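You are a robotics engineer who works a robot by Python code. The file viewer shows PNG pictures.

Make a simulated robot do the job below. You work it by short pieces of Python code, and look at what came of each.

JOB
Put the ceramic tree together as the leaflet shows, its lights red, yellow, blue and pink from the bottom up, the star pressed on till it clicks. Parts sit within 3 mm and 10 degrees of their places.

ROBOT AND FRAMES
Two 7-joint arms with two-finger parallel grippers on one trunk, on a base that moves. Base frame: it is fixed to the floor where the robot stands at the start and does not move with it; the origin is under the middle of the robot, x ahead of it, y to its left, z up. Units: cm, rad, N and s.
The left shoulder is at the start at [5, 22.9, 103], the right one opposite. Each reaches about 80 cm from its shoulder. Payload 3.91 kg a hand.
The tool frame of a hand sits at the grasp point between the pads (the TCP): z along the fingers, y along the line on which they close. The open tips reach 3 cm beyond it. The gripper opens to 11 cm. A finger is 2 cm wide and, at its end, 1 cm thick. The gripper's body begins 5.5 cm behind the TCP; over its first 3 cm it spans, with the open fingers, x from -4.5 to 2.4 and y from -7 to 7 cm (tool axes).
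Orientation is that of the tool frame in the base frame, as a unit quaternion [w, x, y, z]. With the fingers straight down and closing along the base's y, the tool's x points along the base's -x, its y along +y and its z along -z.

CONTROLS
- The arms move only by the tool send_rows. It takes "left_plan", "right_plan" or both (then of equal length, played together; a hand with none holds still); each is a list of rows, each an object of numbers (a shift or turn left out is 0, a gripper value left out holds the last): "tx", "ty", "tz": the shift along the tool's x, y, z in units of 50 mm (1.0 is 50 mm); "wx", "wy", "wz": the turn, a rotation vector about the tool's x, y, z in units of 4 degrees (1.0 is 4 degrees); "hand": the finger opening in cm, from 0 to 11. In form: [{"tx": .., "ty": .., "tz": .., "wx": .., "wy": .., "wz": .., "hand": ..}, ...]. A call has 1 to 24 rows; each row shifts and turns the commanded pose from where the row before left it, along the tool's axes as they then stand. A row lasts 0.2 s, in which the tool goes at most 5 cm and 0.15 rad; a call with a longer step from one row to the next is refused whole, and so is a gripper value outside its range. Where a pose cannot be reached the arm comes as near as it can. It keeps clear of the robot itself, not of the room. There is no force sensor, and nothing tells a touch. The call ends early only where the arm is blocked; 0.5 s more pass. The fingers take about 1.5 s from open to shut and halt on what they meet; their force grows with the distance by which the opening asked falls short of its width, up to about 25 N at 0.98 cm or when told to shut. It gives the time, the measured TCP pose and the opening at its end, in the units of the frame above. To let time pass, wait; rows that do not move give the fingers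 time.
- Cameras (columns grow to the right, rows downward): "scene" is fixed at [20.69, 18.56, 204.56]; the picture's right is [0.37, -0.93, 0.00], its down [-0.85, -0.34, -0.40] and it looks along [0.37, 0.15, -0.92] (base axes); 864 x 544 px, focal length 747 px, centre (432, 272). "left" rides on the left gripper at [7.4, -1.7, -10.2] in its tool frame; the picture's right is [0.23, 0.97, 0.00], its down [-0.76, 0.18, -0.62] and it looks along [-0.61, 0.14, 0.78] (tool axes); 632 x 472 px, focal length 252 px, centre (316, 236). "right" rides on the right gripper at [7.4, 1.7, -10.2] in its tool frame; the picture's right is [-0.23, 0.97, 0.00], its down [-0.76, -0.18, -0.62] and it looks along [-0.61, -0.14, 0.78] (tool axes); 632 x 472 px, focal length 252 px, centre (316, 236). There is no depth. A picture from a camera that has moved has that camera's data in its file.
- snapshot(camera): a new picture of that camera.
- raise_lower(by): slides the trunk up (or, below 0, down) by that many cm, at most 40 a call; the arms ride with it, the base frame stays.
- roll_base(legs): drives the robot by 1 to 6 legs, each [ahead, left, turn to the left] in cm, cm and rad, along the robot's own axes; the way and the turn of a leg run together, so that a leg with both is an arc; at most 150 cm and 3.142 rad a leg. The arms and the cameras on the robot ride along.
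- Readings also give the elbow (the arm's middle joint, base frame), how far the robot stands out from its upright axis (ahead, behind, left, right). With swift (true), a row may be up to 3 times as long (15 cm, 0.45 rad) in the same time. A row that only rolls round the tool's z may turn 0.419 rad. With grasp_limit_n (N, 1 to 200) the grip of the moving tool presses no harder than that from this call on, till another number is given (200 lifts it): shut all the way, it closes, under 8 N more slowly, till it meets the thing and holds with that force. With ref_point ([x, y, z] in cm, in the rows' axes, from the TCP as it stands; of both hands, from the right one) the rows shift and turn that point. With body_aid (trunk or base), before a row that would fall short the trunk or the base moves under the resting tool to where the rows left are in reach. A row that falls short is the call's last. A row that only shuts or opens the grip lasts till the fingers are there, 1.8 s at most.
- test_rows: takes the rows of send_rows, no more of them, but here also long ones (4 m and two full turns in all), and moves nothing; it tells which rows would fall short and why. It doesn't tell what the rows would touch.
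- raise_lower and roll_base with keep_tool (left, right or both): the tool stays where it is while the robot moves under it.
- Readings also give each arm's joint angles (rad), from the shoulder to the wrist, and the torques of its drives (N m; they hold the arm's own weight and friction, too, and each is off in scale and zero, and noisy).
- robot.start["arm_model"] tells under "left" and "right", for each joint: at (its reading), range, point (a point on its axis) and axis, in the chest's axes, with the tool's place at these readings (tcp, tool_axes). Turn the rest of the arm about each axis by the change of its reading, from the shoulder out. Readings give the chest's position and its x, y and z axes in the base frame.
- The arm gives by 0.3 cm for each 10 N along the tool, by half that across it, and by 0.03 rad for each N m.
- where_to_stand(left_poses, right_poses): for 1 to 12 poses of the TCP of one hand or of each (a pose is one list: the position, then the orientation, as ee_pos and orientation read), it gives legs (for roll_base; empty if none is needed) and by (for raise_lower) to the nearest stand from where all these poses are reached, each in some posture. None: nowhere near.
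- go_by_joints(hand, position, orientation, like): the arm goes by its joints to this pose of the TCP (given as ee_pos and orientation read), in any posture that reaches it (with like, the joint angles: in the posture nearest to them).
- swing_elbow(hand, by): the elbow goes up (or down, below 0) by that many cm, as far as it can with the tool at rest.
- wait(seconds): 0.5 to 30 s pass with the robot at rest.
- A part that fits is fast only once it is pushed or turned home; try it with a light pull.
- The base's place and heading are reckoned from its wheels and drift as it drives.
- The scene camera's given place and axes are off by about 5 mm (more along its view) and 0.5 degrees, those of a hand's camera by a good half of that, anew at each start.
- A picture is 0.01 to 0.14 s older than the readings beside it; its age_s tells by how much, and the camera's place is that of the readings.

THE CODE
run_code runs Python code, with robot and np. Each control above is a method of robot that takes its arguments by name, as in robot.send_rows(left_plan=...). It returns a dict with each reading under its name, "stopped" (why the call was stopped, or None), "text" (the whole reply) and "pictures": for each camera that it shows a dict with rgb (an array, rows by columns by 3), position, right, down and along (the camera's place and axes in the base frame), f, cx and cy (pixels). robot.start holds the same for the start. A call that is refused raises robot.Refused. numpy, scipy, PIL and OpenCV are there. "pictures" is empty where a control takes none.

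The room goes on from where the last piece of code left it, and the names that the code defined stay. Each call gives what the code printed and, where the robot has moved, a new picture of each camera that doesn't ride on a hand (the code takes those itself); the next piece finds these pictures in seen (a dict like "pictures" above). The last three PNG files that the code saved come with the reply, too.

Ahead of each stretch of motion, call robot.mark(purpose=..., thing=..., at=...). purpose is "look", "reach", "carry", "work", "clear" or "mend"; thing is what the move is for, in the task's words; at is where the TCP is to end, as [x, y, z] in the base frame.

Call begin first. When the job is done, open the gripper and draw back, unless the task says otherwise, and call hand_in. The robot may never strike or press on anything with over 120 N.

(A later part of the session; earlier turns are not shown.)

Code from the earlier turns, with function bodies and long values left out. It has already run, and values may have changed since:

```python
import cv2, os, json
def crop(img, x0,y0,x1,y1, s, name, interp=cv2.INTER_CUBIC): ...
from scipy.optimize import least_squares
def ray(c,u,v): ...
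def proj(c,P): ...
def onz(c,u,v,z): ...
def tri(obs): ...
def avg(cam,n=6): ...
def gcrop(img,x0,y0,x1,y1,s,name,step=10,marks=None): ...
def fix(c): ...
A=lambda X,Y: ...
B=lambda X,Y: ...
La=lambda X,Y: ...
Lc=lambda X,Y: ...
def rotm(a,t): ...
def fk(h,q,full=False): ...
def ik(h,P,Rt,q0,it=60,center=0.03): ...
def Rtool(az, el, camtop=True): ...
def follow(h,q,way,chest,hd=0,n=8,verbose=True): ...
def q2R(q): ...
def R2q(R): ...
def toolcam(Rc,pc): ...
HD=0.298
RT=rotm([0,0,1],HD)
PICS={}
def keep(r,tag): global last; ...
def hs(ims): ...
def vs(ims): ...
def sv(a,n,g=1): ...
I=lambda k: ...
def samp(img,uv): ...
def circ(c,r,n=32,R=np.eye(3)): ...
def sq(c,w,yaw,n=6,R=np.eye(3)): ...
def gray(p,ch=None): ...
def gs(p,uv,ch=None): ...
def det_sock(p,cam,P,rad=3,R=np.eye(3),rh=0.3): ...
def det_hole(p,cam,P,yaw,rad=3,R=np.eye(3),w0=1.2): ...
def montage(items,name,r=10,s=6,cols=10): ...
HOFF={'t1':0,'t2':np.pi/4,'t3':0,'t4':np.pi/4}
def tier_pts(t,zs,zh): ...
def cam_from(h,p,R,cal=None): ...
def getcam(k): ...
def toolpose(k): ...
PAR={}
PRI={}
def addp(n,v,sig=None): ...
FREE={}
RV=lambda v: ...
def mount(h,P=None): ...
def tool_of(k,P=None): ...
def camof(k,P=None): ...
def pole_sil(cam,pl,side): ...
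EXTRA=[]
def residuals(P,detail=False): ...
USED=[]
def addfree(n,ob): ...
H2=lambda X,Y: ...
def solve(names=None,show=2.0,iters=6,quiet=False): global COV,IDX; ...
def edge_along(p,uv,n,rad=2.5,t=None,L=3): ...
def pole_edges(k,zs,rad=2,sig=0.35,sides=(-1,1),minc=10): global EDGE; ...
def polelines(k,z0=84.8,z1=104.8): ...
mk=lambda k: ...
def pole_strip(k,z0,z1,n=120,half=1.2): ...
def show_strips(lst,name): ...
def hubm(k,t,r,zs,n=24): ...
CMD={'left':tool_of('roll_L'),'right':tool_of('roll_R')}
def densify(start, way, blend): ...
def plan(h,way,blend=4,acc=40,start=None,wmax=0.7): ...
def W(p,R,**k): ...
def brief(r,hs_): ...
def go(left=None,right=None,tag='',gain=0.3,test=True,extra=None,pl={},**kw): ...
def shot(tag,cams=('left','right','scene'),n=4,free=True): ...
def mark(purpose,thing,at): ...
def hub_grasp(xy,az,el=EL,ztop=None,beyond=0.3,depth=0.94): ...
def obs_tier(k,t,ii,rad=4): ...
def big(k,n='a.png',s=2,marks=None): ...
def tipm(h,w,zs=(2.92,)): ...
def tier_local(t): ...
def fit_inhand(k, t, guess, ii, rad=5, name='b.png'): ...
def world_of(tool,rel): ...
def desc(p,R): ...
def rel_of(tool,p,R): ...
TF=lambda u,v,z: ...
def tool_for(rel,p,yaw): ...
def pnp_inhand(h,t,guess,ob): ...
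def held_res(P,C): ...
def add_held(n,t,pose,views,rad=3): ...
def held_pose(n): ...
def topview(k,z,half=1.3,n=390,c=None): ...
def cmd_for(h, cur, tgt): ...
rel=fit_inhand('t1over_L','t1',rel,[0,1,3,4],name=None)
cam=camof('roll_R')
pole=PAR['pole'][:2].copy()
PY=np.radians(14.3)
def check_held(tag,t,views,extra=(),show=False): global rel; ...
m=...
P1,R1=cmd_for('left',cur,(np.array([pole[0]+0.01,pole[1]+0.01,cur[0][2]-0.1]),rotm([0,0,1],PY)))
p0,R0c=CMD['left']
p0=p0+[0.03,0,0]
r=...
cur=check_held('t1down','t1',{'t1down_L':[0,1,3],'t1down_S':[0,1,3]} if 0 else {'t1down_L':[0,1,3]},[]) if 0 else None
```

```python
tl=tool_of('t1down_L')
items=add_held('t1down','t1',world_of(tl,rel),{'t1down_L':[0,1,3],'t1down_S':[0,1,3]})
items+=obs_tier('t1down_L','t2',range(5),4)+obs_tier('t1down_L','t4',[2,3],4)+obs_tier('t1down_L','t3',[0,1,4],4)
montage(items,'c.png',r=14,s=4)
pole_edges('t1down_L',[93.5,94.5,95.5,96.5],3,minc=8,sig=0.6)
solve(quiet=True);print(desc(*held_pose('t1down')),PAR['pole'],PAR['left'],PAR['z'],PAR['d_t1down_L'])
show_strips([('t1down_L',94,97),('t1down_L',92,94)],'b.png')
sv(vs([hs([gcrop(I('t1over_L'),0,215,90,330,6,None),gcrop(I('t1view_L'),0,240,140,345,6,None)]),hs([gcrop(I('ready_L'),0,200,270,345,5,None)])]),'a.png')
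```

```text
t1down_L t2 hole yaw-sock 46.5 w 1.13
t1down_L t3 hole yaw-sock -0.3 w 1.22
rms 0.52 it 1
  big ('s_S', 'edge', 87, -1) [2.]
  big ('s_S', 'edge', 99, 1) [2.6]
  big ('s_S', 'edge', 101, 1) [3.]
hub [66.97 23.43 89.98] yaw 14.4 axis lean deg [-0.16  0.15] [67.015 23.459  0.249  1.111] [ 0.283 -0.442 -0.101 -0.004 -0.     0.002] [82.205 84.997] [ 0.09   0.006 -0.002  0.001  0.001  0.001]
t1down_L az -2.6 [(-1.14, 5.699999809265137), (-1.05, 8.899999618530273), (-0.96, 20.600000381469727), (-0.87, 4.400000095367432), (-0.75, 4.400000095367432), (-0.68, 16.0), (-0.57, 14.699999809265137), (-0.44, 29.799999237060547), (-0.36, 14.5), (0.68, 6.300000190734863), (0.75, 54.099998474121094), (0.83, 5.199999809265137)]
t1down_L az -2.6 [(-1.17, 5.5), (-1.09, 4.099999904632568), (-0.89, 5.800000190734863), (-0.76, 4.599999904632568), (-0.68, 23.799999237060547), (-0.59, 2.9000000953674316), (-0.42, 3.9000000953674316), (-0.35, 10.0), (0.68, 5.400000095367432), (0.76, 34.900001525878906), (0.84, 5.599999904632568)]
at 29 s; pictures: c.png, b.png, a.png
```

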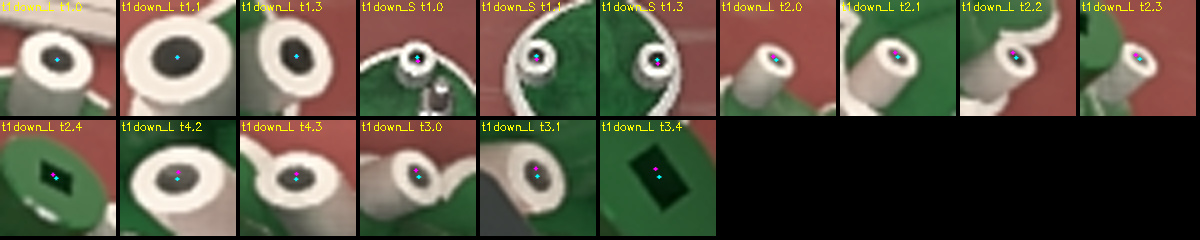

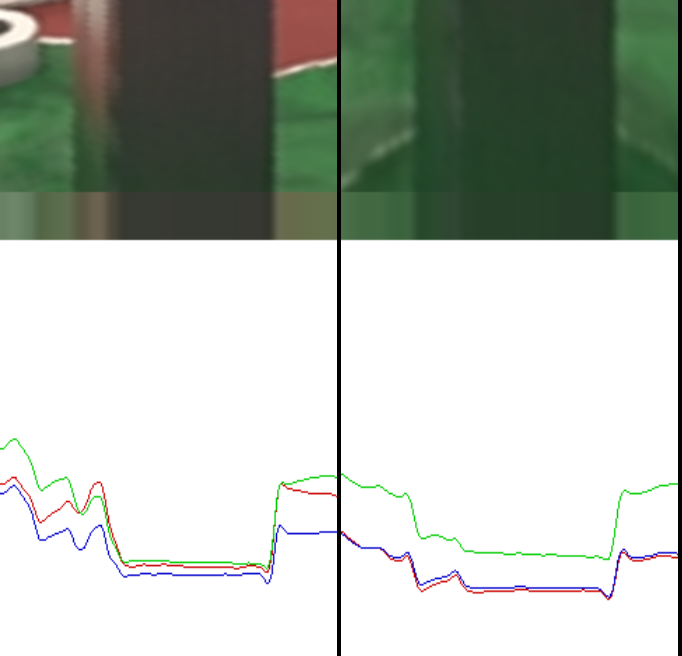

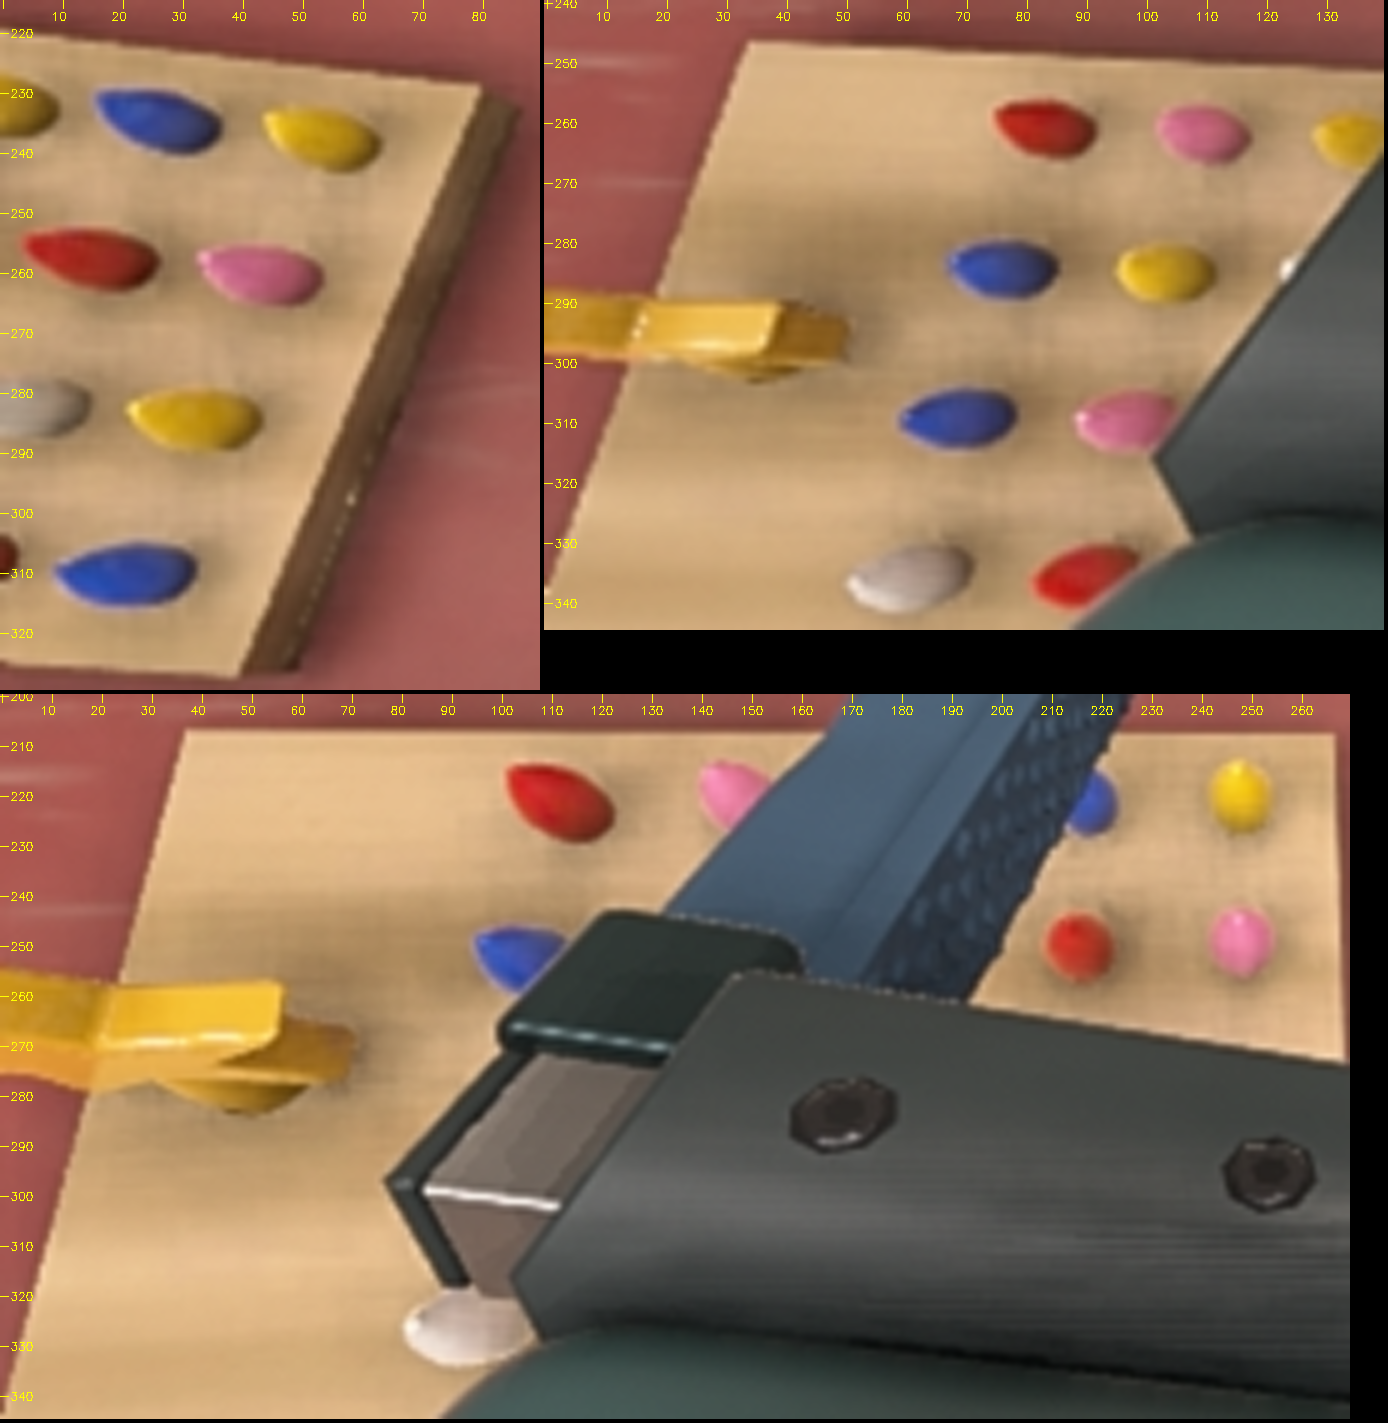

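```python
COL=[list('wrwrb'),list('bppwy'),list('bywrp'),list('rpyby')]  # rows near..far, columns left..right
BS=[0.68,0.95,1.5,2.0,0.7]  # R,h1,h2,p,q ; origin at the widest point
def bulb_pts(bs=None,n=24):
    R,h1,h2,p,q=BS if bs is None else bs
    a=np.linspace(0,np.pi/2*0.93,7);t=np.sin(np.linspace(0,np.pi/2,10))[1:]
    z=np.r_[-h1*np.sin(a),h2*t];r=np.r_[R*np.cos(a),R*np.clip(1-t**p,0,1)**q]
    th=np.arange(n)*2*np.pi/n
    return np.stack([np.outer(r,np.cos(th)),np.outer(r,np.sin(th)),np.outer(z,0*th+1)],-1).reshape(-1,3)
NRM=np.stack([np.cos(np.arange(24)*np.pi/12),np.sin(np.arange(24)*np.pi/12)],1)
def colscore(rgb,c):
    r,g,b=[rgb[...,i].astype(np.float32) for i in range(3)];s=r+g+b+1
    if c=='r': return (r-1.0*g-1.0*b)/s*3+0.15
    if c=='b': return (b-r)/s*4
    if c=='y': return (g-1.0*b)/s*5-1.0
    if c=='p': return (b-g)/s*10+0.25
def bulb_mask(k,c,uv0,rad):
    p=PICS[k];H,Wd=p['rgb'].shape[:2];x0,y0=int(uv0[0])-rad,int(uv0[1])-rad
    if x0<0 or y0<0 or x0+2*rad>Wd or y0+2*rad>H:
        img=np.pad(p['rgb'],((rad+60,rad+60),(rad+60,rad+60),(0,0)),mode='edge')[y0+rad+60:y0+3*rad+60,x0+rad+60:x0+3*rad+60]
    else: img=p['rgb'][y0:y0+2*rad,x0:x0+2*rad]
    sc=colscore(cv2.resize(img.astype(np.float32),None,fx=4,fy=4,interpolation=cv2.INTER_CUBIC).clip(0,255),c)
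    n,lab,st_,cen=cv2.connectedComponentsWithStats((sc>0).astype(np.uint8))
    cen=(cen+.5)/4-.5+[x0,y0];ok=[i for i in range(1,n) if st_[i,4]>16*12]
    if not ok:return None
    i=min(ok,key=lambda i:np.linalg.norm(cen[i]-uv0));ys,xs=np.nonzero(lab==i)
    return (np.stack([xs,ys],1)+.5)/4-.5+[x0,y0]
def support(uv): return (uv@NRM.T).max(0)
def bulb_edges(k,cam,P,c,R=np.eye(3),rad=1.5):
    mod=proj(cam,P+bulb_pts()@R.T);size=int(np.ptp(mod,axis=0).max()*0.5+8)
    m=bulb_mask(k,c,mod.mean(0),size)
    if m is None:return None
    E=[]
    for n in NRM:
        d=m@n;u=m[d>d.max()-0.3].mean(0);e,g=edge_along(PICS[k],u,n,rad,L=0.01);E.append(e)
    return np.array(E)
def gridpos(G,i,j): return np.array([G[0],G[1],G[2]])+rotm([0,0,1],G[3])@np.array([i*G[4],-j*G[5],0])
G=np.array([45.3,68.85,83.0,0.298,3.6,3.6])
views={'s_S':[(i,j) for i in range(4) for j in range(5) if (i,j)!=(0,1)],'s_L':[(0,4),(0,3),(1,4),(2,4),(2,3),(1,2)],'ready_L':[(3,0),(3,4),(2,3),(2,4)],
 't1over_L':[(3,3),(3,4),(2,3),(2,4),(1,4),(0,4)],'t1view_L':[(3,0),(3,1),(2,0),(2,1),(1,0)]}
BE={}
for k,l in views.items():
    for i,j in l:
        if COL[i][j]=='w':continue
        E=bulb_edges(k,camof(k),gridpos(G,i,j),COL[i][j])
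        if E is not None:BE[(k,i,j)]=E
cams={k:camof(k) for k in views}
def f(x):
    pts=bulb_pts(x[6:]);return np.concatenate([support(proj(cams[k],gridpos(x,i,j)+pts))-(E*NRM).sum(1) for (k,i,j),E in BE.items()])
o=least_squares(f,np.r_[G,BS],loss='soft_l1',f_scale=0.5,x_scale='jac',max_nfev=60);print(o.x,np.sqrt(np.mean(o.fun**2)))
G=o.x[:6];BS=list(o.x[6:])
for (k,i,j),r_ in zip(BE,o.fun.reshape(-1,24)): print(k,i,j,(r_@NRM/12).round(1),r_.mean().round(2),end=' | ')
def outline(cam,P,R=np.eye(3)):
    uv=proj(cam,P+bulb_pts()@R.T);return uv[(uv@NRM.T).argmax(0)]
mk=lambda k:[(*u,(0,255,255)) for (kk,i,j),E in BE.items() if kk==k for u in outline(cams[k],gridpos(G,i,j))]
sv(hs([gcrop(I('t1over_L'),0,215,90,330,8,None,10,mk('t1over_L')),gcrop(I('s_L'),335,210,410,285,9,None,10,mk('s_L'))]),'a.png')
```

```text
code38:7: RuntimeWarning: divide by zero encountered in power
  z=np.r_[-h1*np.sin(a),h2*t];r=np.r_[R*np.cos(a),R*np.clip(1-t**p,0,1)**q]
numpy/_core/numeric.py:995: RuntimeWarning: invalid value encountered in multiply
  return multiply(a.ravel()[:, newaxis], b.ravel()[newaxis, :], out)
code3:10: RuntimeWarning: invalid value encountered in matmul
  z=P@c['along']
code3:11: RuntimeWarning: invalid value encountered in matmul
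  return np.stack([c['cx']+c['f']*(P@c['right'])/z, c['cy']+c['f']*(P@c['down'])/z],1)
code3:11: RuntimeWarning: invalid value encountered in divide
  return np.stack([c['cx']+c['f']*(P@c['right'])/z, c['cy']+c['f']*(P@c['down'])/z],1)
[45.489 69.158 81.934  0.297  3.596  3.597  0.684  0.802  2.407  2.345  0.914] 0.3959783531644182
s_S 0 3 [ 0.1 -0.1] 0.0 | s_S 0 4 [0.1 0. ] -0.03 | s_S 1 0 [-0.1 -0. ] 0.01 | s_S 1 1 [-0.2  0.1] 0.16 | s_S 1 2 [0.5 0. ] 0.16 | s_S 1 4 [-0.4 -0.1] 0.28 | s_S 2 0 [-0.1  0. ] 0.11 | s_S 2 1 [-0.  -0.1] -0.09 | s_S 2 3 [-0.  -0.1] 0.08 | s_S 2 4 [-0.4  0.1] 0.14 | s_S 3 0 [-0.1 -0. ] -0.07 | s_S 3 1 [ 0.  -0.2] 0.17 | s_S 3 2 [-0.2  0.1] -0.15 | s_S 3 3 [-0.  0.] 0.01 | s_S 3 4 [ 0.1 -0.3] -0.01 | s_L 0 4 [-0.2  0.1] 0.12 | s_L 0 3 [-0.1  0.1] 0.17 | s_L 1 4 [-0.1 -0.1] -0.03 | s_L 2 4 [ 0.2 -0.2] -0.19 | s_L 2 3 [-0.1 -0.1] 0.22 | s_L 1 2 [-0.4 -0.4] -0.32 | ready_L 3 0 [-0.   0.2] -0.12 | ready_L 3 4 [ 0.2 -0.1] -0.03 | ready_L 2 3 [-0.2 -0.4] 0.14 | ready_L 2 4 [0.  0.3] 0.19 | t1over_L 3 3 [-0.2  0.1] 0.15 | t1over_L 3 4 [0. 0.] -0.1 | t1over_L 2 3 [-0.4 -0. ] 0.2 | t1over_L 2 4 [0.3 0.1] -0.32 | t1over_L 1 4 [0.1 0.1] -0.15 | t1over_L 0 4 [-0.1  0.1] 0.02 | t1view_L 3 0 [0.1 0. ] 0.01 | t1view_L 3 1 [0.3 0. ] -0.24 | t1view_L 2 0 [-0.2 -0.1] 0.24 | t1view_L 2 1 [ 0.3 -0.2] -0.24 | t1view_L 1 0 [ 0.  -0.1] 0.04 |
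at 29 s; pictures: a.png
```

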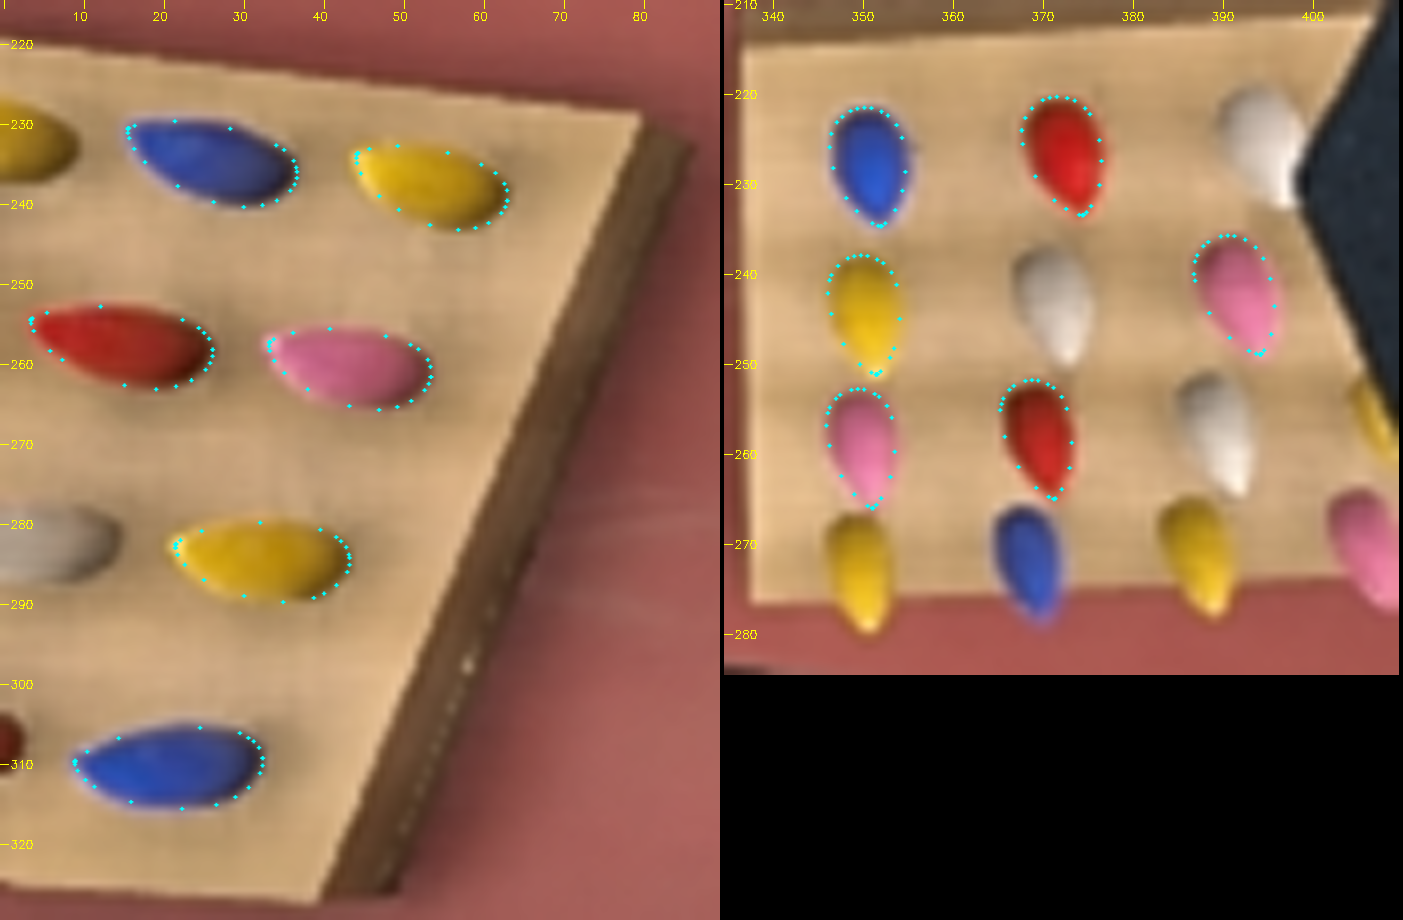

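```python
print(tri([(camof('s_S'),*A(836,850)),(camof('ready_L'),*H2(534,417)),(camof('t1over_L'),80,228.6),(camof('s_L'),*La(440,486))]))
print(tri([(camof('s_S'),*A(776,1248)),(camof('t1over_L'),39.7,327.3),(camof('s_L'),*La(434,176))]))
print(tri([(camof('s_S'),*A(165,797)),(camof('t1view_L'),33.7,246.3),(camof('ready_L'),*H2(74,415))]))
print('grid TF',RT.T@gridpos(G,0,0),RT.T@gridpos(G,3,4),'pole TF',RT.T@[*PAR['pole'][:2],0])
# star, rectified into its own plane
def planeview(k,o,ex,ey,w,h,s=50):
    X,Y=np.meshgrid(np.linspace(-w,w,int(2*w*s)),np.linspace(h,-h,int(2*h*s)));P=o+X[...,None]*ex+Y[...,None]*ey
    p=PICS[k]
    if 'rgbf' not in p: p['rgbf']=cv2.resize(p['rgb'].astype(np.float32),None,fx=4,fy=4,interpolation=cv2.INTER_CUBIC)
    v=samp(p['rgbf'],(proj(camof(k),P.reshape(-1,3)).reshape(*X.shape,2)+.5)*4-.5).clip(0,255).astype(np.uint8).copy()
    for a in range(-int(w),int(w)+1): v[::5,min(int((a+w)*s),v.shape[1]-1)]=(0,255,255) if a else (255,0,255)
    for a in range(-int(h),int(h)+1): v[min(int((h-a)*s),v.shape[0]-1),::5]=(0,255,255) if a else (255,0,255)
    return v
sc_=gridpos(G,1.5,-1.4);sc_[2]=86
print(RT.T@sc_)
o_=sc_-0.5*RT[:,0]
sv(hs([planeview(k,o_,-RT[:,1],np.array([0,0,1.]),4.5,5.5) for k in ('s_S','s_L')]+[planeview('roll_R',sc_,RT[:,0],np.array([0,0,1.]),4.5,5.5)]),'a.png')
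```

```text
(array([62.687, 56.961, 81.617]), [np.float64(0.03637090919628123), np.float64(0.11070473683993419), np.float64(0.08592757983094287), np.float64(0.0534776091839538)])
(array([48.427, 52.572, 81.492]), [np.float64(0.0942576570986223), np.float64(0.0446667900564878), np.float64(0.061002074030047725)])
(array([55.552, 80.368, 81.599]), [np.float64(0.02310373517761668), np.float64(0.03781243314985412), np.float64(0.025140180340111194)])
grid TF [63.79  52.754 81.934] [74.566 38.355 81.934] pole TF [70.949  2.749  0.   ]
[69.189 57.785 86.   ]
at 29 s; pictures: a.png
```

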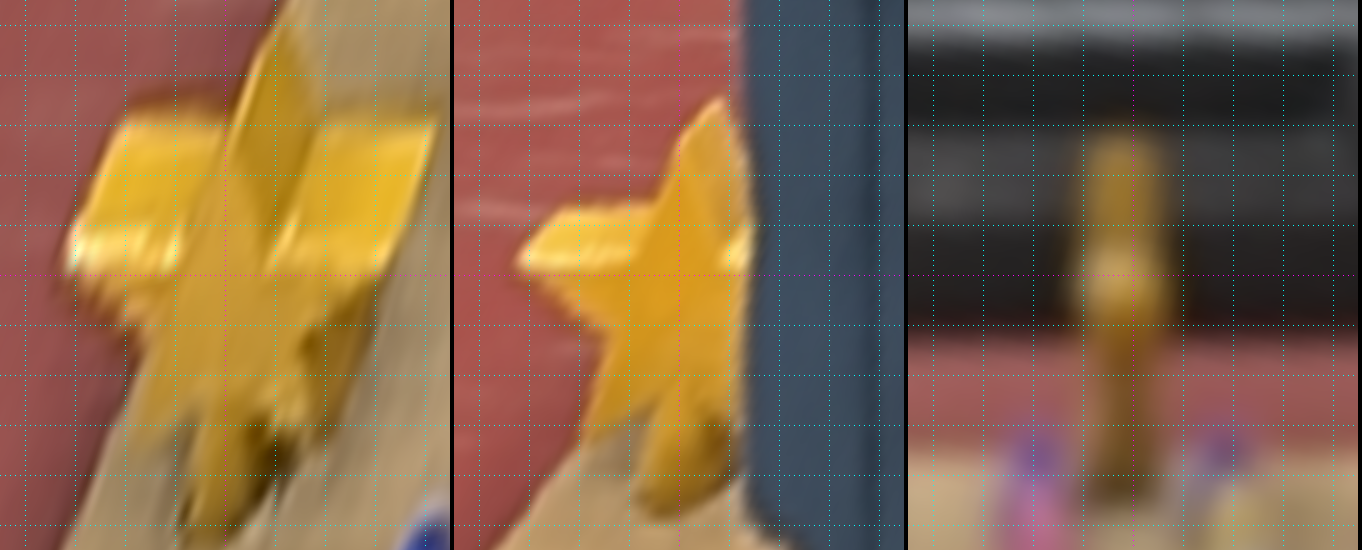

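```python
ZB=81.55
TOP={'t1':90.0,'t2':95.0,'t3':100.0,'t4':105.0}
DZS=PAR['z'][0]-PAR['z'][1]
def sock(t,k,yaw=None):
    a=(PY if yaw is None else yaw)+HOFF[t]+k*np.pi/2;r=PAR[t][3];return np.array([PAR['pole'][0]+r*np.cos(a),PAR['pole'][1]+r*np.sin(a),TOP[t]+DZS])
def line(a,b,n): return np.linspace(a,b,n)
def obstacles(tiers,star=True,skip=None,loose=()):
    O={}
    O['pole']=(line([*PAR['pole'][:2],85],[*PAR['pole'][:2],107.0],30),0.75)
    if star: O['star']=(np.vstack([line(TF(69.2,54.9,86.1),TF(69.2,60.7,86.1),8),line(TF(69.2,57.8,82),TF(69.2,57.8,88.5),8),line(TF(69.2,56,83),TF(69.2,59.6,83),4)]),0.65)
    a,b=np.meshgrid(np.linspace(0,1,22),np.linspace(0,1,16))
    O['leaflet']=((TF(88.3,36,80)+a[...,None]*(TF(90.3,-6.5,80)-TF(88.3,36,80))+b[...,None]*TF(14.5,0.7,27)).reshape(-1,3),0.3)
    for t in tiers:
        r=PAR[t][3];c=PAR['pole'][:2]
        O[t]=(np.vstack([circ([*c,TOP[t]-4.4],r+1,32),circ([*c,TOP[t]-0.2],1.9,12),circ([*c,TOP[t]-1.2],1.9,12),circ([*c,TOP[t]-2.6],2+(r-2.8)*0.42,24)]),0.2)
        P=[sock(t,k) for k in range(4) if (t,k)!=skip]
        O[t+'L']=(np.vstack([line(p,p+[0,0,2.3],4) for p in P]),0.7)
    for t in loose:
        c=PAR[t][:2];O['loose'+t]=(np.vstack([circ([*c,84.8],2,12),circ([*c,82],PAR[t][3]+0.6,24)]),0.3)
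    return O
def dbox(P,lo,hi): return np.linalg.norm(np.maximum(np.maximum(np.array(lo)-P,P-np.array(hi)),0),axis=1)
def dcap(P,a,b,r):
    t=np.clip((P-a)@(b-a)/((b-a)@(b-a)),0,1);return np.linalg.norm(P-a-t[:,None]*(b-a),axis=1)-r
CHEST=np.array([24.05,10.55,103.35]);RB=rotm([0,0,1],0.2955)
def elbows(h,wr,angs=(0,20,40)):
    sg=1 if h=='left' else -1;sh=CHEST+RB@[5,22.9*sg,0];d=wr-sh;D=np.linalg.norm(d);d/=D
    a=(31.06**2-30.06**2+D*D)/(2*D);rr=np.sqrt(max(31.06**2-a*a,1));o=np.cross([0,0,1],d)*sg;o/=np.linalg.norm(o);up=np.cross(d,o)*sg
    return [sh+a*d+rr*(np.cos(np.radians(x))*o+np.sin(np.radians(x))*up) for x in angs]
def clear(h,p,R,w,O):
    res={};cy=-2.0 if h=='left' else 1.8;wr=p-19*R[:,2]
    for n,(P,r) in O.items():
        Q=(P-p)@R;d={}
        d['finger']=min(min(dbox(Q*[1,s,1],[-1,w/2,0.3],[1,w/2+1.1,3]).min(),dbox(Q*[1,s,1],[-1.2,w/2,-5.5],[1.2,w/2+1.8,0.3]).min()) for s in (1,-1))
        d['body']=dbox(Q,[-4.5,-6.5,-8.5],[2.4,6.5,-5.5]).min();d['body2']=dbox(Q,[-3.2,-6,-12],[3,6,-8.5]).min()
        d['wrist']=dcap(P,p-13*R[:,2],wr,4.8).min()
        d['cam']=min(np.linalg.norm(Q-[8.2,cy,-11.2],axis=1).min()-2.2,dcap(Q,np.array([3,0,-14.]),np.array([8,cy,-11.5]),1.0).min())
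        d['fore']=min(dcap(P,wr,e,4.2).min() for e in elbows(h,wr))
        k=min(d,key=d.get);res[n]=(round(float(d[k]-r),1),k)
    return res
def worst(res,n=2): return sorted([(v[0],k,v[1]) for k,v in res.items()])[:n]
TIPZ=0.35   # finger tips above the seat of the light
def light_pose(P,c,el=90):
    # P: seat of the light (board top or socket top); c: table-frame azimuth of the camera
    R=Rtool(c+np.degrees(HD),el);return np.array(P)+[0,0,TIPZ+0.92*abs(np.cos(np.radians(el)))]-2.92*R[:,2],R
names=['t1','t2','t3','t4']
for ti,t in enumerate(names):
  for k in range(4):
    O=obstacles(names[:ti+1],skip=(t,k));out=[]
    for c in (45,0,-45,-90,-135,-180):
        out.append((c,worst(clear('left',*light_pose(sock(t,k),c),2.8,O),1)[0]))
    print(t,k,(RT.T@sock(t,k)).round(1),out)
```

```text
t1 0 [81.4  2.2 87.2] [(45, (1.7, 't1', 'finger')), (0, (1.7, 't1', 'finger')), (-45, (1.7, 't1', 'finger')), (-90, (1.7, 't1', 'finger')), (-135, (1.7, 't1', 'finger')), (-180, (0.4, 'pole', 'cam'))]
t1 1 [71.5 13.2 87.2] [(45, (1.7, 't1', 'finger')), (0, (1.7, 't1', 'finger')), (-45, (1.7, 't1', 'finger')), (-90, (0.4, 'pole', 'cam')), (-135, (1.7, 't1', 'finger')), (-180, (1.7, 't1', 'finger'))]
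t1 2 [60.5  3.3 87.2] [(45, (1.7, 't1', 'finger')), (0, (0.4, 'pole', 'cam')), (-45, (1.7, 't1', 'finger')), (-90, (1.7, 't1', 'finger')), (-135, (1.7, 't1', 'finger')), (-180, (1.7, 't1', 'finger'))]
t1 3 [70.4 -7.7 87.2] [(45, (-1.1, 'pole', 'fore')), (0, (-1.1, 'pole', 'fore')), (-45, (-1.1, 'pole', 'fore')), (-90, (-1.1, 'pole', 'fore')), (-135, (-1.1, 'pole', 'fore')), (-180, (-1.1, 'pole', 'fore'))]
t2 0 [77.1  8.4 92.2] [(45, (1.7, 't2', 'finger')), (0, (0.9, 'pole', 'body')), (-45, (1.1, 'pole', 'body')), (-90, (1.5, 't2', 'finger')), (-135, (-0.5, 'pole', 'cam')), (-180, (1.2, 'pole', 'cam'))]
t2 1 [65.3  8.9 92.2] [(45, (1.1, 'pole', 'body')), (0, (1.5, 't2', 'finger')), (-45, (-0.5, 'pole', 'cam')), (-90, (1.2, 'pole', 'cam')), (-135, (1.1, 'pole', 'body')), (-180, (0.4, 'pole', 'body'))]
t2 2 [64.8 -2.9 92.2] [(45, (-0.5, 'pole', 'cam')), (0, (1.2, 'pole', 'cam')), (-45, (1.1, 'pole', 'body')), (-90, (0.4, 'pole', 'body')), (-135, (1.7, 't2', 'finger')), (-180, (0.9, 'pole', 'body'))]
t2 3 [76.6 -3.4 92.2] [(45, (1.1, 'pole', 'body')), (0, (0.4, 'pole', 'body')), (-45, (1.1, 'pole', 'fore')), (-90, (0.9, 'pole', 'body')), (-135, (1.1, 'pole', 'body')), (-180, (1.1, 'pole', 'fore'))]
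t3 0 [77.3  2.4 97.2] [(45, (-0.8, 'pole', 'body')), (0, (1.1, 'pole', 'body')), (-45, (-0.6, 'pole', 'body')), (-90, (-0.8, 'pole', 'body')), (-135, (0.3, 't3', 'finger')), (-180, (1.7, 't3', 'finger'))]
t3 1 [71.3  9.1 97.2] [(45, (-0.6, 'pole', 'body')), (0, (-0.8, 'pole', 'body')), (-45, (0.3, 't3', 'finger')), (-90, (1.7, 't3', 'finger')), (-135, (0.4, 't3', 'finger')), (-180, (-0.8, 'pole', 'body'))]
t3 2 [64.6  3.1 97.2] [(45, (0.3, 't3', 'finger')), (0, (1.7, 't3', 'finger')), (-45, (0.4, 't3', 'finger')), (-90, (-0.8, 'pole', 'body')), (-135, (-0.8, 'pole', 'body')), (-180, (1.1, 'pole', 'body'))]
t3 3 [70.6 -3.6 97.2] [(45, (0.4, 't3', 'finger')), (0, (-0.8, 'pole', 'body')), (-45, (-0.8, 'pole', 'body')), (-90, (1.1, 'pole', 'body')), (-135, (-0.6, 'pole', 'body')), (-180, (-0.8, 'pole', 'body'))]
t4 0 [ 74.2   5.7 102.2] [(45, (0.8, 't4', 'finger')), (0, (-0.1, 't4', 'finger')), (-45, (-0.2, 't4', 'finger')), (-90, (-0.1, 't4', 'finger')), (-135, (0.8, 't4', 'finger')), (-180, (-0.1, 't4', 'finger'))]
t4 1 [ 68.    6.  102.2] [(45, (-0.2, 't4', 'finger')), (0, (-0.1, 't4', 'finger')), (-45, (0.8, 't4', 'finger')), (-90, (-0.1, 't4', 'finger')), (-135, (-0.2, 't4', 'finger')), (-180, (-0.1, 't4', 'finger'))]
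t4 2 [ 67.7  -0.2 102.2] [(45, (0.8, 't4', 'finger')), (0, (-0.1, 't4', 'finger')), (-45, (-0.2, 't4', 'finger')), (-90, (-0.1, 't4', 'finger')), (-135, (0.8, 't4', 'finger')), (-180, (-0.1, 't4', 'finger'))]
t4 3 [ 73.9  -0.5 102.2] [(45, (-0.2, 't4', 'finger')), (0, (-0.1, 't4', 'finger')), (-45, (0.8, 't4', 'finger')), (-90, (-0.1, 't4', 'finger')), (-135, (-0.2, 't4', 'finger')), (-180, (-0.1, 't4', 'finger'))]
at 29 s; pictures: none, as the robot has not moved
```

```python
def check_path(h,way,O,w=2.8,start=None,**k):
    start=start or CMD[h];pos,R,seg=densify(start,way,k.get('blend',4));Rm=R.as_matrix();best={}
    for i in range(0,600,12):
        for n,v in clear(h,pos[i],Rm[i],w,O).items():
            if n not in best or v[0]<best[n][0]:best[n]=(v[0],v[1],i)
    print('path clearance',sorted([(v[0],n,v[1],v[2]) for n,v in best.items()])[:4])
def seat(i,j): p=gridpos(G,i,j);p[2]=ZB;return p
CMD['left']=tool_of('t1down_L')
p0,R0c=CMD['left'];back=-RT[:,0]
Pk,Rk=light_pose(seat(2,3),0)
way=[W(p0+3.8*back+[0,0,2.8],R0c,v=12,b=2),W(TF(64.5,14,97),Rtool(12,48),b=6,hand=2.8),W(Pk+[0,0,8]-RT[:,1]*3,Rk,b=5),W(Pk+[0,0,3.2],Rk,v=12)]
O=obstacles(['t1'],loose=['t4']);O.pop('t1L');check_path('left',way,O,w=5.5)
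rows,_,_=plan('left',way);print(len(rows),robot.test_rows(left_plan=rows[:24])['text'])
```

```text
path clearance [(0.7, 't1', 'finger', 0), (1.9, 'pole', 'finger', 0), (8.3, 'looset4', 'finger', 444), (8.5, 'star', 'finger', 588)]
15 every row is in reach
at 29 s; pictures: scene
```

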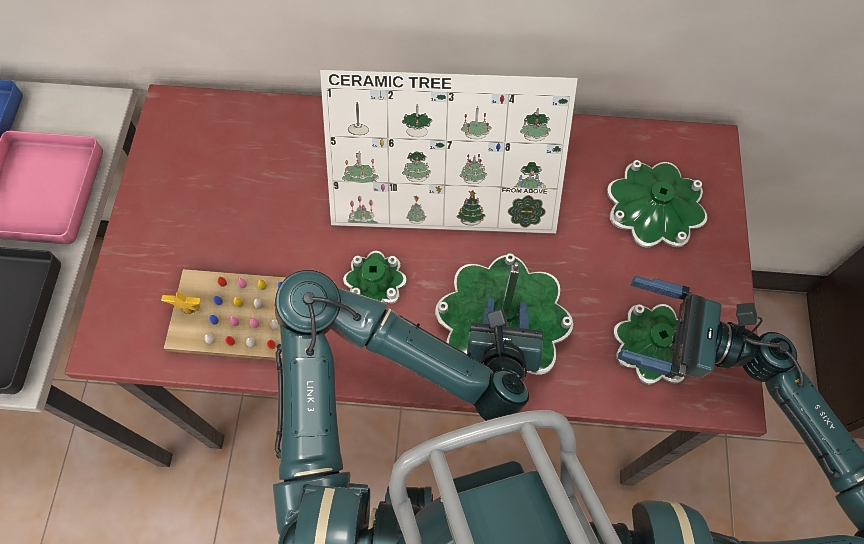

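```python
mark('clear','largest tier',way[0]['p'])
r=keep(robot.send_rows(left_plan=[{'hand':5.5}]),'open');brief(r,['left'])
CMD['left']=(0.5*(CMD['left'][0]+np.array(r['left_ee_pos'])),CMD['left'][1])
mark('reach','red light',Pk)
r=go(left=way,tag='r1pre')
shot('r1pre')
cam=camof('r1pre_L')
m=[(*u,(0,255,255)) for i in range(4) for j in range(5) for u in outline(cam,gridpos(G,i,j))]+[(*u,(255,255,0)) for u in tipm('left',2.8)]
_=big('r1pre_L');_=gcrop(I('r1pre_L'),210,90,430,290,5,'b.png',10,m)
```

```text
t=29.2 left pos [65.09 22.92 91.38] off [ 0.11  0.04 -0.22] rot [-0.002 -0.001 -0.001] w 5.5 q [ 1.77  0.24 -1.8   2.21 -2.48  1.7   1.97] elbow [49.59, 47.83, 108.84] chestz 103.33 
15 rows t=32.7 left pos [55.61 60.87 87.79] off [ 0.08 -0.07 -0.23] rot [-0.004  0.001  0.001] w 2.77 q [ 1.77  1.22 -1.71  1.71 -1.49  1.61  0.49] elbow [25.78, 64.91, 105.77] chestz 103.34
at 33 s; pictures: scene, a.png, b.png
```

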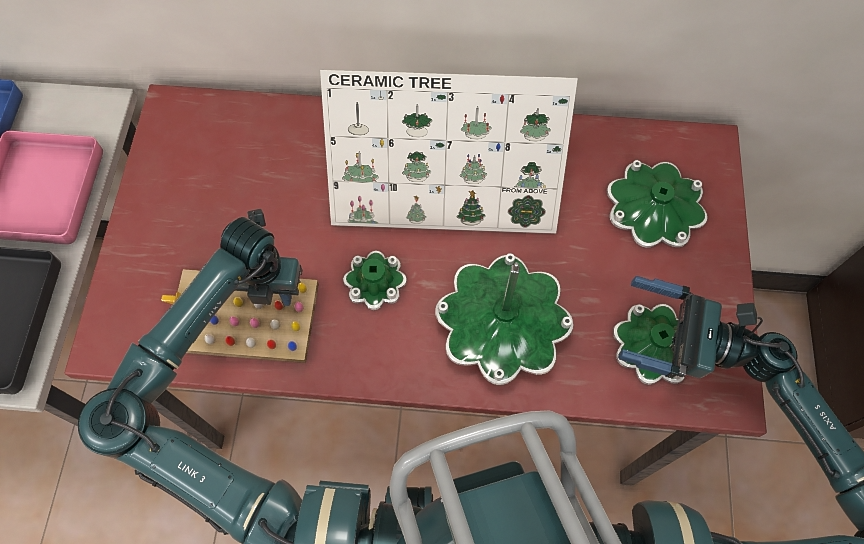

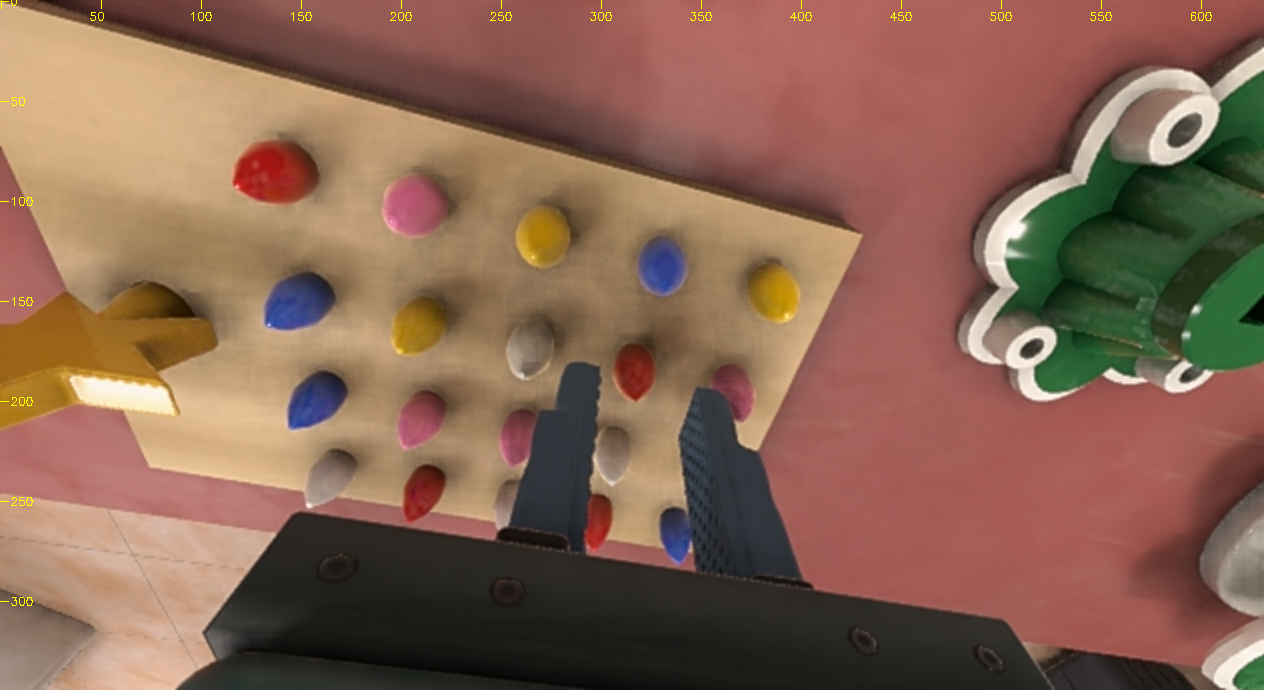

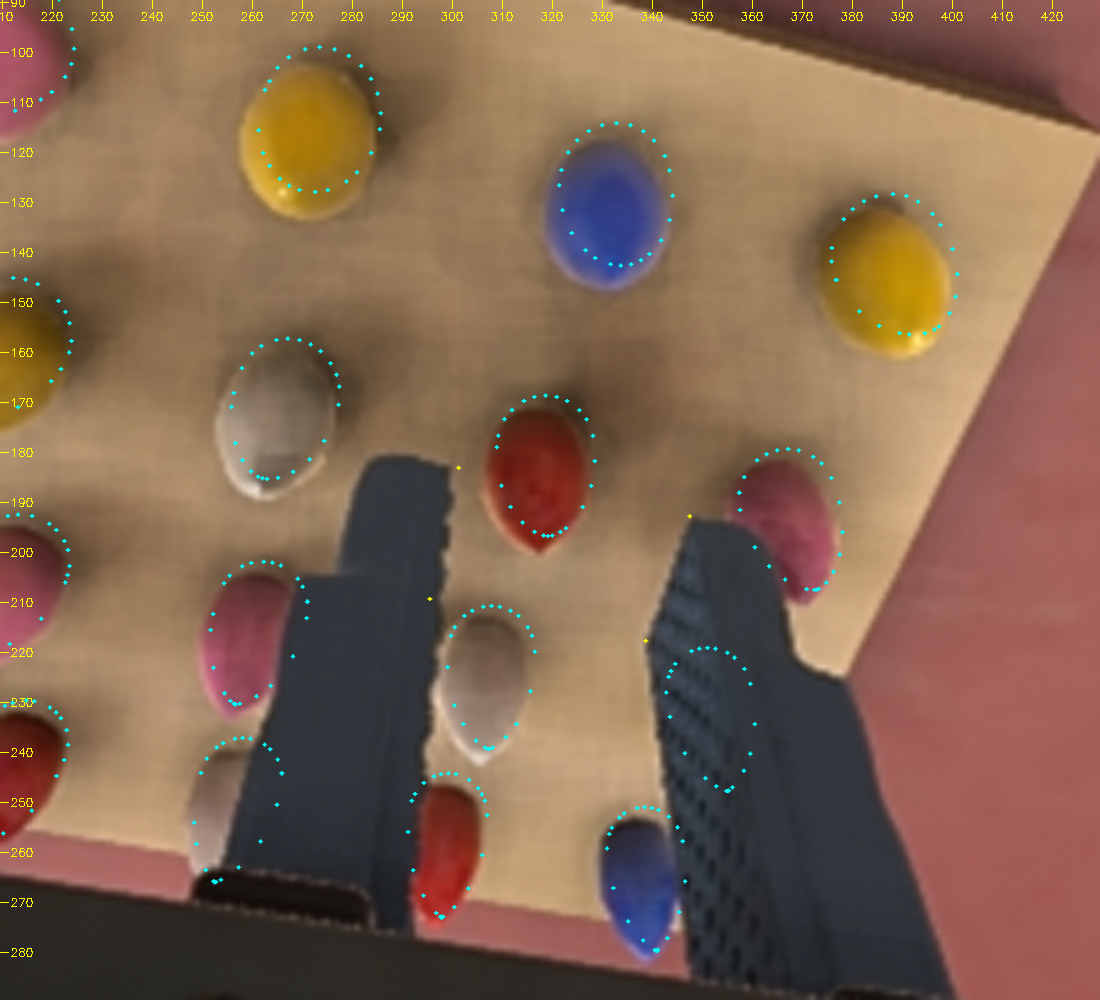

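```python
def add_bulbs(k,l,shift=None):
    cam=camof(k)
    if PICS[k]['cam']!='scene' and k not in USED: USED.append(k)
    for i,j in l:
        E=bulb_edges(k,cam,gridpos(G,i,j),COL[i][j])
        if E is not None:BE[(k,i,j)]=E
add_bulbs('r1pre_L',[(3,0),(3,1),(3,2),(3,3),(3,4),(2,0),(2,1),(2,3),(1,0),(1,1),(0,1)])
addp('G',G);addp('BS',[0.68,0.9,2.0,2.0,0.8],[.1,.3,.5,.5,.2])
_bp={}
def bulb_res(P,C):
    key=tuple(P['BS'])
    if key not in _bp:
        if len(_bp)>20:_bp.clear()
        _bp[key]=bulb_pts(P['BS'])
    pts=_bp[key];out=[]
    for (k,i,j),E in BE.items():
        out.append(((k,'bulb',i,j),(support(proj(C(k),gridpos(P['G'],i,j)+pts))-(E*NRM).sum(1))/1.0))
    return out
EXTRA[:]=[held_res,bulb_res]
items=obs_tier('r1pre_L','t4',[0,1],8)
FREE['bfr']+=[('t1over_L',np.array([80,228.6]),.5),('r1pre_L',np.array(H2(862,233)),.7)]
FREE['bnr']+=[('t1over_L',np.array([39.7,327.3]),.5)];FREE['bfl']+=[('t1view_L',np.array([33.7,246.3]),.5)];FREE['bnl']+=[('r1pre_L',np.array(H2(149,466)),.7)]
import time;t0=time.time();solve(iters=4,show=2.5);print(time.time()-t0)
G=PAR['G'];BS=list(PAR['BS']);print({k:v for k,v in PAR.items() if k.startswith('d_')})
cam=camof('r1pre_L')
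m=[(*u,(0,255,255)) for i in range(4) for j in range(5) for u in outline(cam,gridpos(G,i,j))]+[(*u,(255,255,0)) for u in tipm('left',2.8)]
_=gcrop(I('r1pre_L'),110,60,430,290,4,'b.png',10,m);montage(items,'a.png',r=20)
```

```text
rms 0.52 it 3
scene [ 0.433 -0.671 -0.089  0.003 -0.003  0.   ] +- [0.134 0.107 0.102 0.001 0.001 0.001]
left [ 0.303 -0.434 -0.173 -0.003  0.     0.002] +- [0.026 0.022 0.044 0.001 0.001 0.001]
right [ 0.059  0.122  0.428 -0.001 -0.001 -0.001] +- [0.036 0.033 0.057 0.002 0.002 0.001]
pre [ 0.143 -0.12   0.001] +- [0.08  0.096 0.001]
fw [0.925 2.866] +- [0.012 0.041]
t1 [75.858 82.062  0.51  10.44 ] +- [0.049 0.045 0.001 0.012]
t2 [101.227   4.579   0.784   8.345] +- [0.075 0.059 0.002 0.016]
t3 [74.189 -2.587  0.817  6.339] +- [0.059 0.055 0.002 0.014]
t4 [66.96  47.735  1.158  4.437] +- [0.037 0.034 0.002 0.009]
z [82.264 85.057] +- [0.044 0.044]
pole [66.963 23.451  0.249  1.112] +- [0.043 0.037 0.008 0.009]
p_bnr [48.316 52.535 81.595] +- [0.058 0.075 0.114]
p_bnl [41.12  75.987 81.594] +- [0.075 0.074 0.096]
p_bfr [62.614 56.979 81.611] +- [0.047 0.047 0.076]
p_bfl [55.455 80.382 81.632] +- [0.072 0.19  0.235]
p_boss [66.886 23.441 84.787] +- [0.064 0.066 0.082]
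h_t1view [ 62.858  42.142 113.267   0.001  -0.002  -0.002] +- [0.043 0.039 0.053 0.002 0.003 0.002]
h_t1over [ 66.86   23.388 113.031   0.      0.001  -0.001] +- [0.048 0.042 0.055 0.003 0.003 0.002]
h_t1pin [ 67.092  23.497 110.784   0.     -0.      0.   ] +- [0.048 0.042 0.061 0.003 0.003 0.002]
h_t1sh [ 66.939  23.446 109.933   0.      0.002   0.   ] +- [0.048 0.042 0.061 0.003 0.003 0.002]
h_t1down [66.91  23.42  90.047 -0.002  0.    -0.   ] +- [0.046 0.054 0.054 0.005 0.004 0.003]
G [45.377 69.116 82.186  0.299  3.601  3.594] +- [0.046 0.046 0.074 0.001 0.007 0.006]
BS [0.711 1.079 2.235 2.269 1.018] +- [0.007 0.085 0.059 0.21  0.087]
  big ('s_S', 'edge', 99, 1) [2.6]
  big ('s_S', 'edge', 101, 1) [3.]
  big ('r1pre_L', 'bulb', 3, 1) [ 2.2 -0.6  0.   0.   1.2 -1.7 -1.3  0.5 -0.8 -1.1 -1.1 -0.8 -1.  -0.7 -1.4  0.8 -0.3  0.4 -0.   1.6  2.5  2.7  2.2  1.8]
  big ('r1pre_L', 'bulb', 0, 1) [-0.1  0.2  0.   0.4  0.4 -2.5 -2.1 -1.9 -2.   0.7  0.3  0.2  0.5 -0.6 -0.1 -0.3 -0.7 -0.4 -0.2  0.5  0.4  0.1 -0.3 -0.4]
20.99618887901306
{'d_s_L': array([ 0.058, -0.023, -0.03 , -0.001, -0.001,  0.001]), 'd_ready_R': array([-0.002, -0.031, -0.027, -0.001,  0.001, -0.001]), 'd_ready_L': array([-0.029,  0.034,  0.018, -0.001, -0.001, -0.001]), 'd_s_R': array([-0.025,  0.018, -0.007,  0.   ,  0.001,  0.002]), 'd_roll_R': array([-0.056, -0.026, -0.007, -0.   ,  0.001,  0.002]), 'd_roll_L': array([-0.072, -0.005,  0.015,  0.   ,  0.001,  0.   ]), 'd_t1pre_L': array([-0.015, -0.027,  0.003,  0.   ,  0.   , -0.001]), 'd_t1view_L': array([-0.065, -0.002, -0.007, -0.   , -0.001, -0.001]), 'd_t1over_L': array([-0.019,  0.034,  0.067, -0.   ,  0.001, -0.001]), 'd_t1pin_L': array([-0.026,  0.012,  0.034, -0.   , -0.001,  0.   ]), 'd_t1sh_L': array([-0.023,  0.108, -0.005, -0.   ,  0.001, -0.   ]),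 'd_t1down_L': array([0.075, 0.01 , 0.005, 0.   , 0.001, 0.001]), 'd_r1pre_L': array([ 0.134, -0.027, -0.018, -0.   , -0.001, -0.001])}
at 33 s; pictures: b.png, a.png
```

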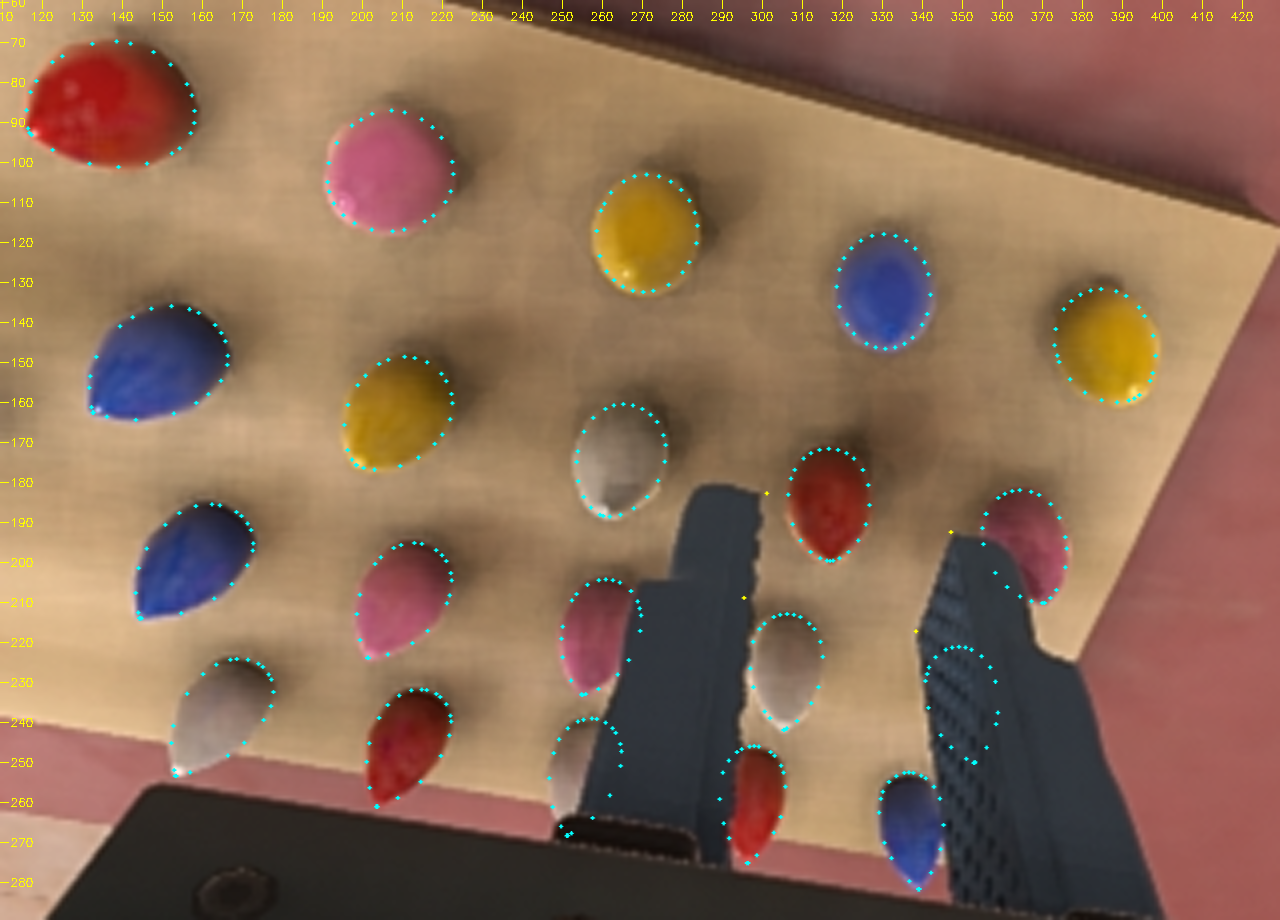

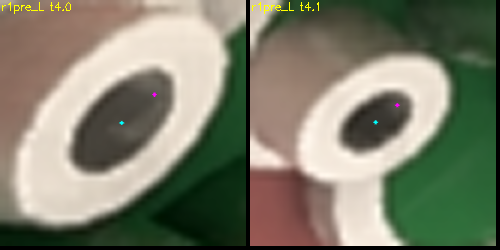

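```python
ZB=81.6;DZS=PAR['z'][0]-PAR['z'][1];TIPZ=0.3
def scene_tier(k,t,ii,guess):
    cam=camof(k);x=np.array(guess,float);ob=[]
    P=lambda x,i:np.array([x[0]+PAR[t][3]*np.cos(x[2]+i*np.pi/2),x[1]+PAR[t][3]*np.sin(x[2]+i*np.pi/2),TOP[t]+DZS])
    for i in ii: ob.append((i,det_sock(PICS[k],cam,P(x,i),2)[0]))
    o=least_squares(lambda x:np.concatenate([proj(cam,P(x,i))[0]-uv for i,uv in ob]),x)
    print(t,'placed',o.x[:2],np.degrees(o.x[2]).round(2),'res',o.fun.round(2));return o.x
TOP={'t1':90.05,'t2':95.05,'t3':100.05,'t4':105.05}
PL={'t1':scene_tier('r1pre_S','t1',range(4),[*PAR['pole'][:2],PY])}
def sock(t,k):
    x=PL.get(t,[*PAR['pole'][:2],PY+HOFF[t]]);a=x[2]+k*np.pi/2;r=PAR[t][3];return np.array([x[0]+r*np.cos(a),x[1]+r*np.sin(a),TOP[t]+DZS])
CMD['left']=tool_of('r1pre_L')
Pk,Rk=light_pose(seat(2,3),0)
r=go(left=[W(Pk,Rk,v=7)],tag='r1grip',extra=[{'hand':0}],grasp_limit_n=12,gain=0.2)
shot('r1grip',cams=('left',))
cam=camof('r1grip_L')
m=[(*u,(0,255,255)) for i in range(4) for j in range(5) for u in outline(cam,gridpos(G,i,j))]
_=gcrop(I('r1grip_L'),210,110,430,290,5,'b.png',10,m)
```

```text
t1 placed [66.907 23.411] 14.57 res [ 0.01 -0.   -0.    0.01 -0.02  0.    0.02 -0.01]
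5 rows t=35.1 left pos [55.33 60.95 84.91] off [-0.1   0.02  0.09] rot [0.004 0.003 0.001] w 1.37 q [ 1.71  1.23 -1.73  1.73 -1.53  1.54  0.5 ] elbow [25.37, 64.73, 104.71] chestz 103.34
at 35 s; pictures: scene, b.png
```

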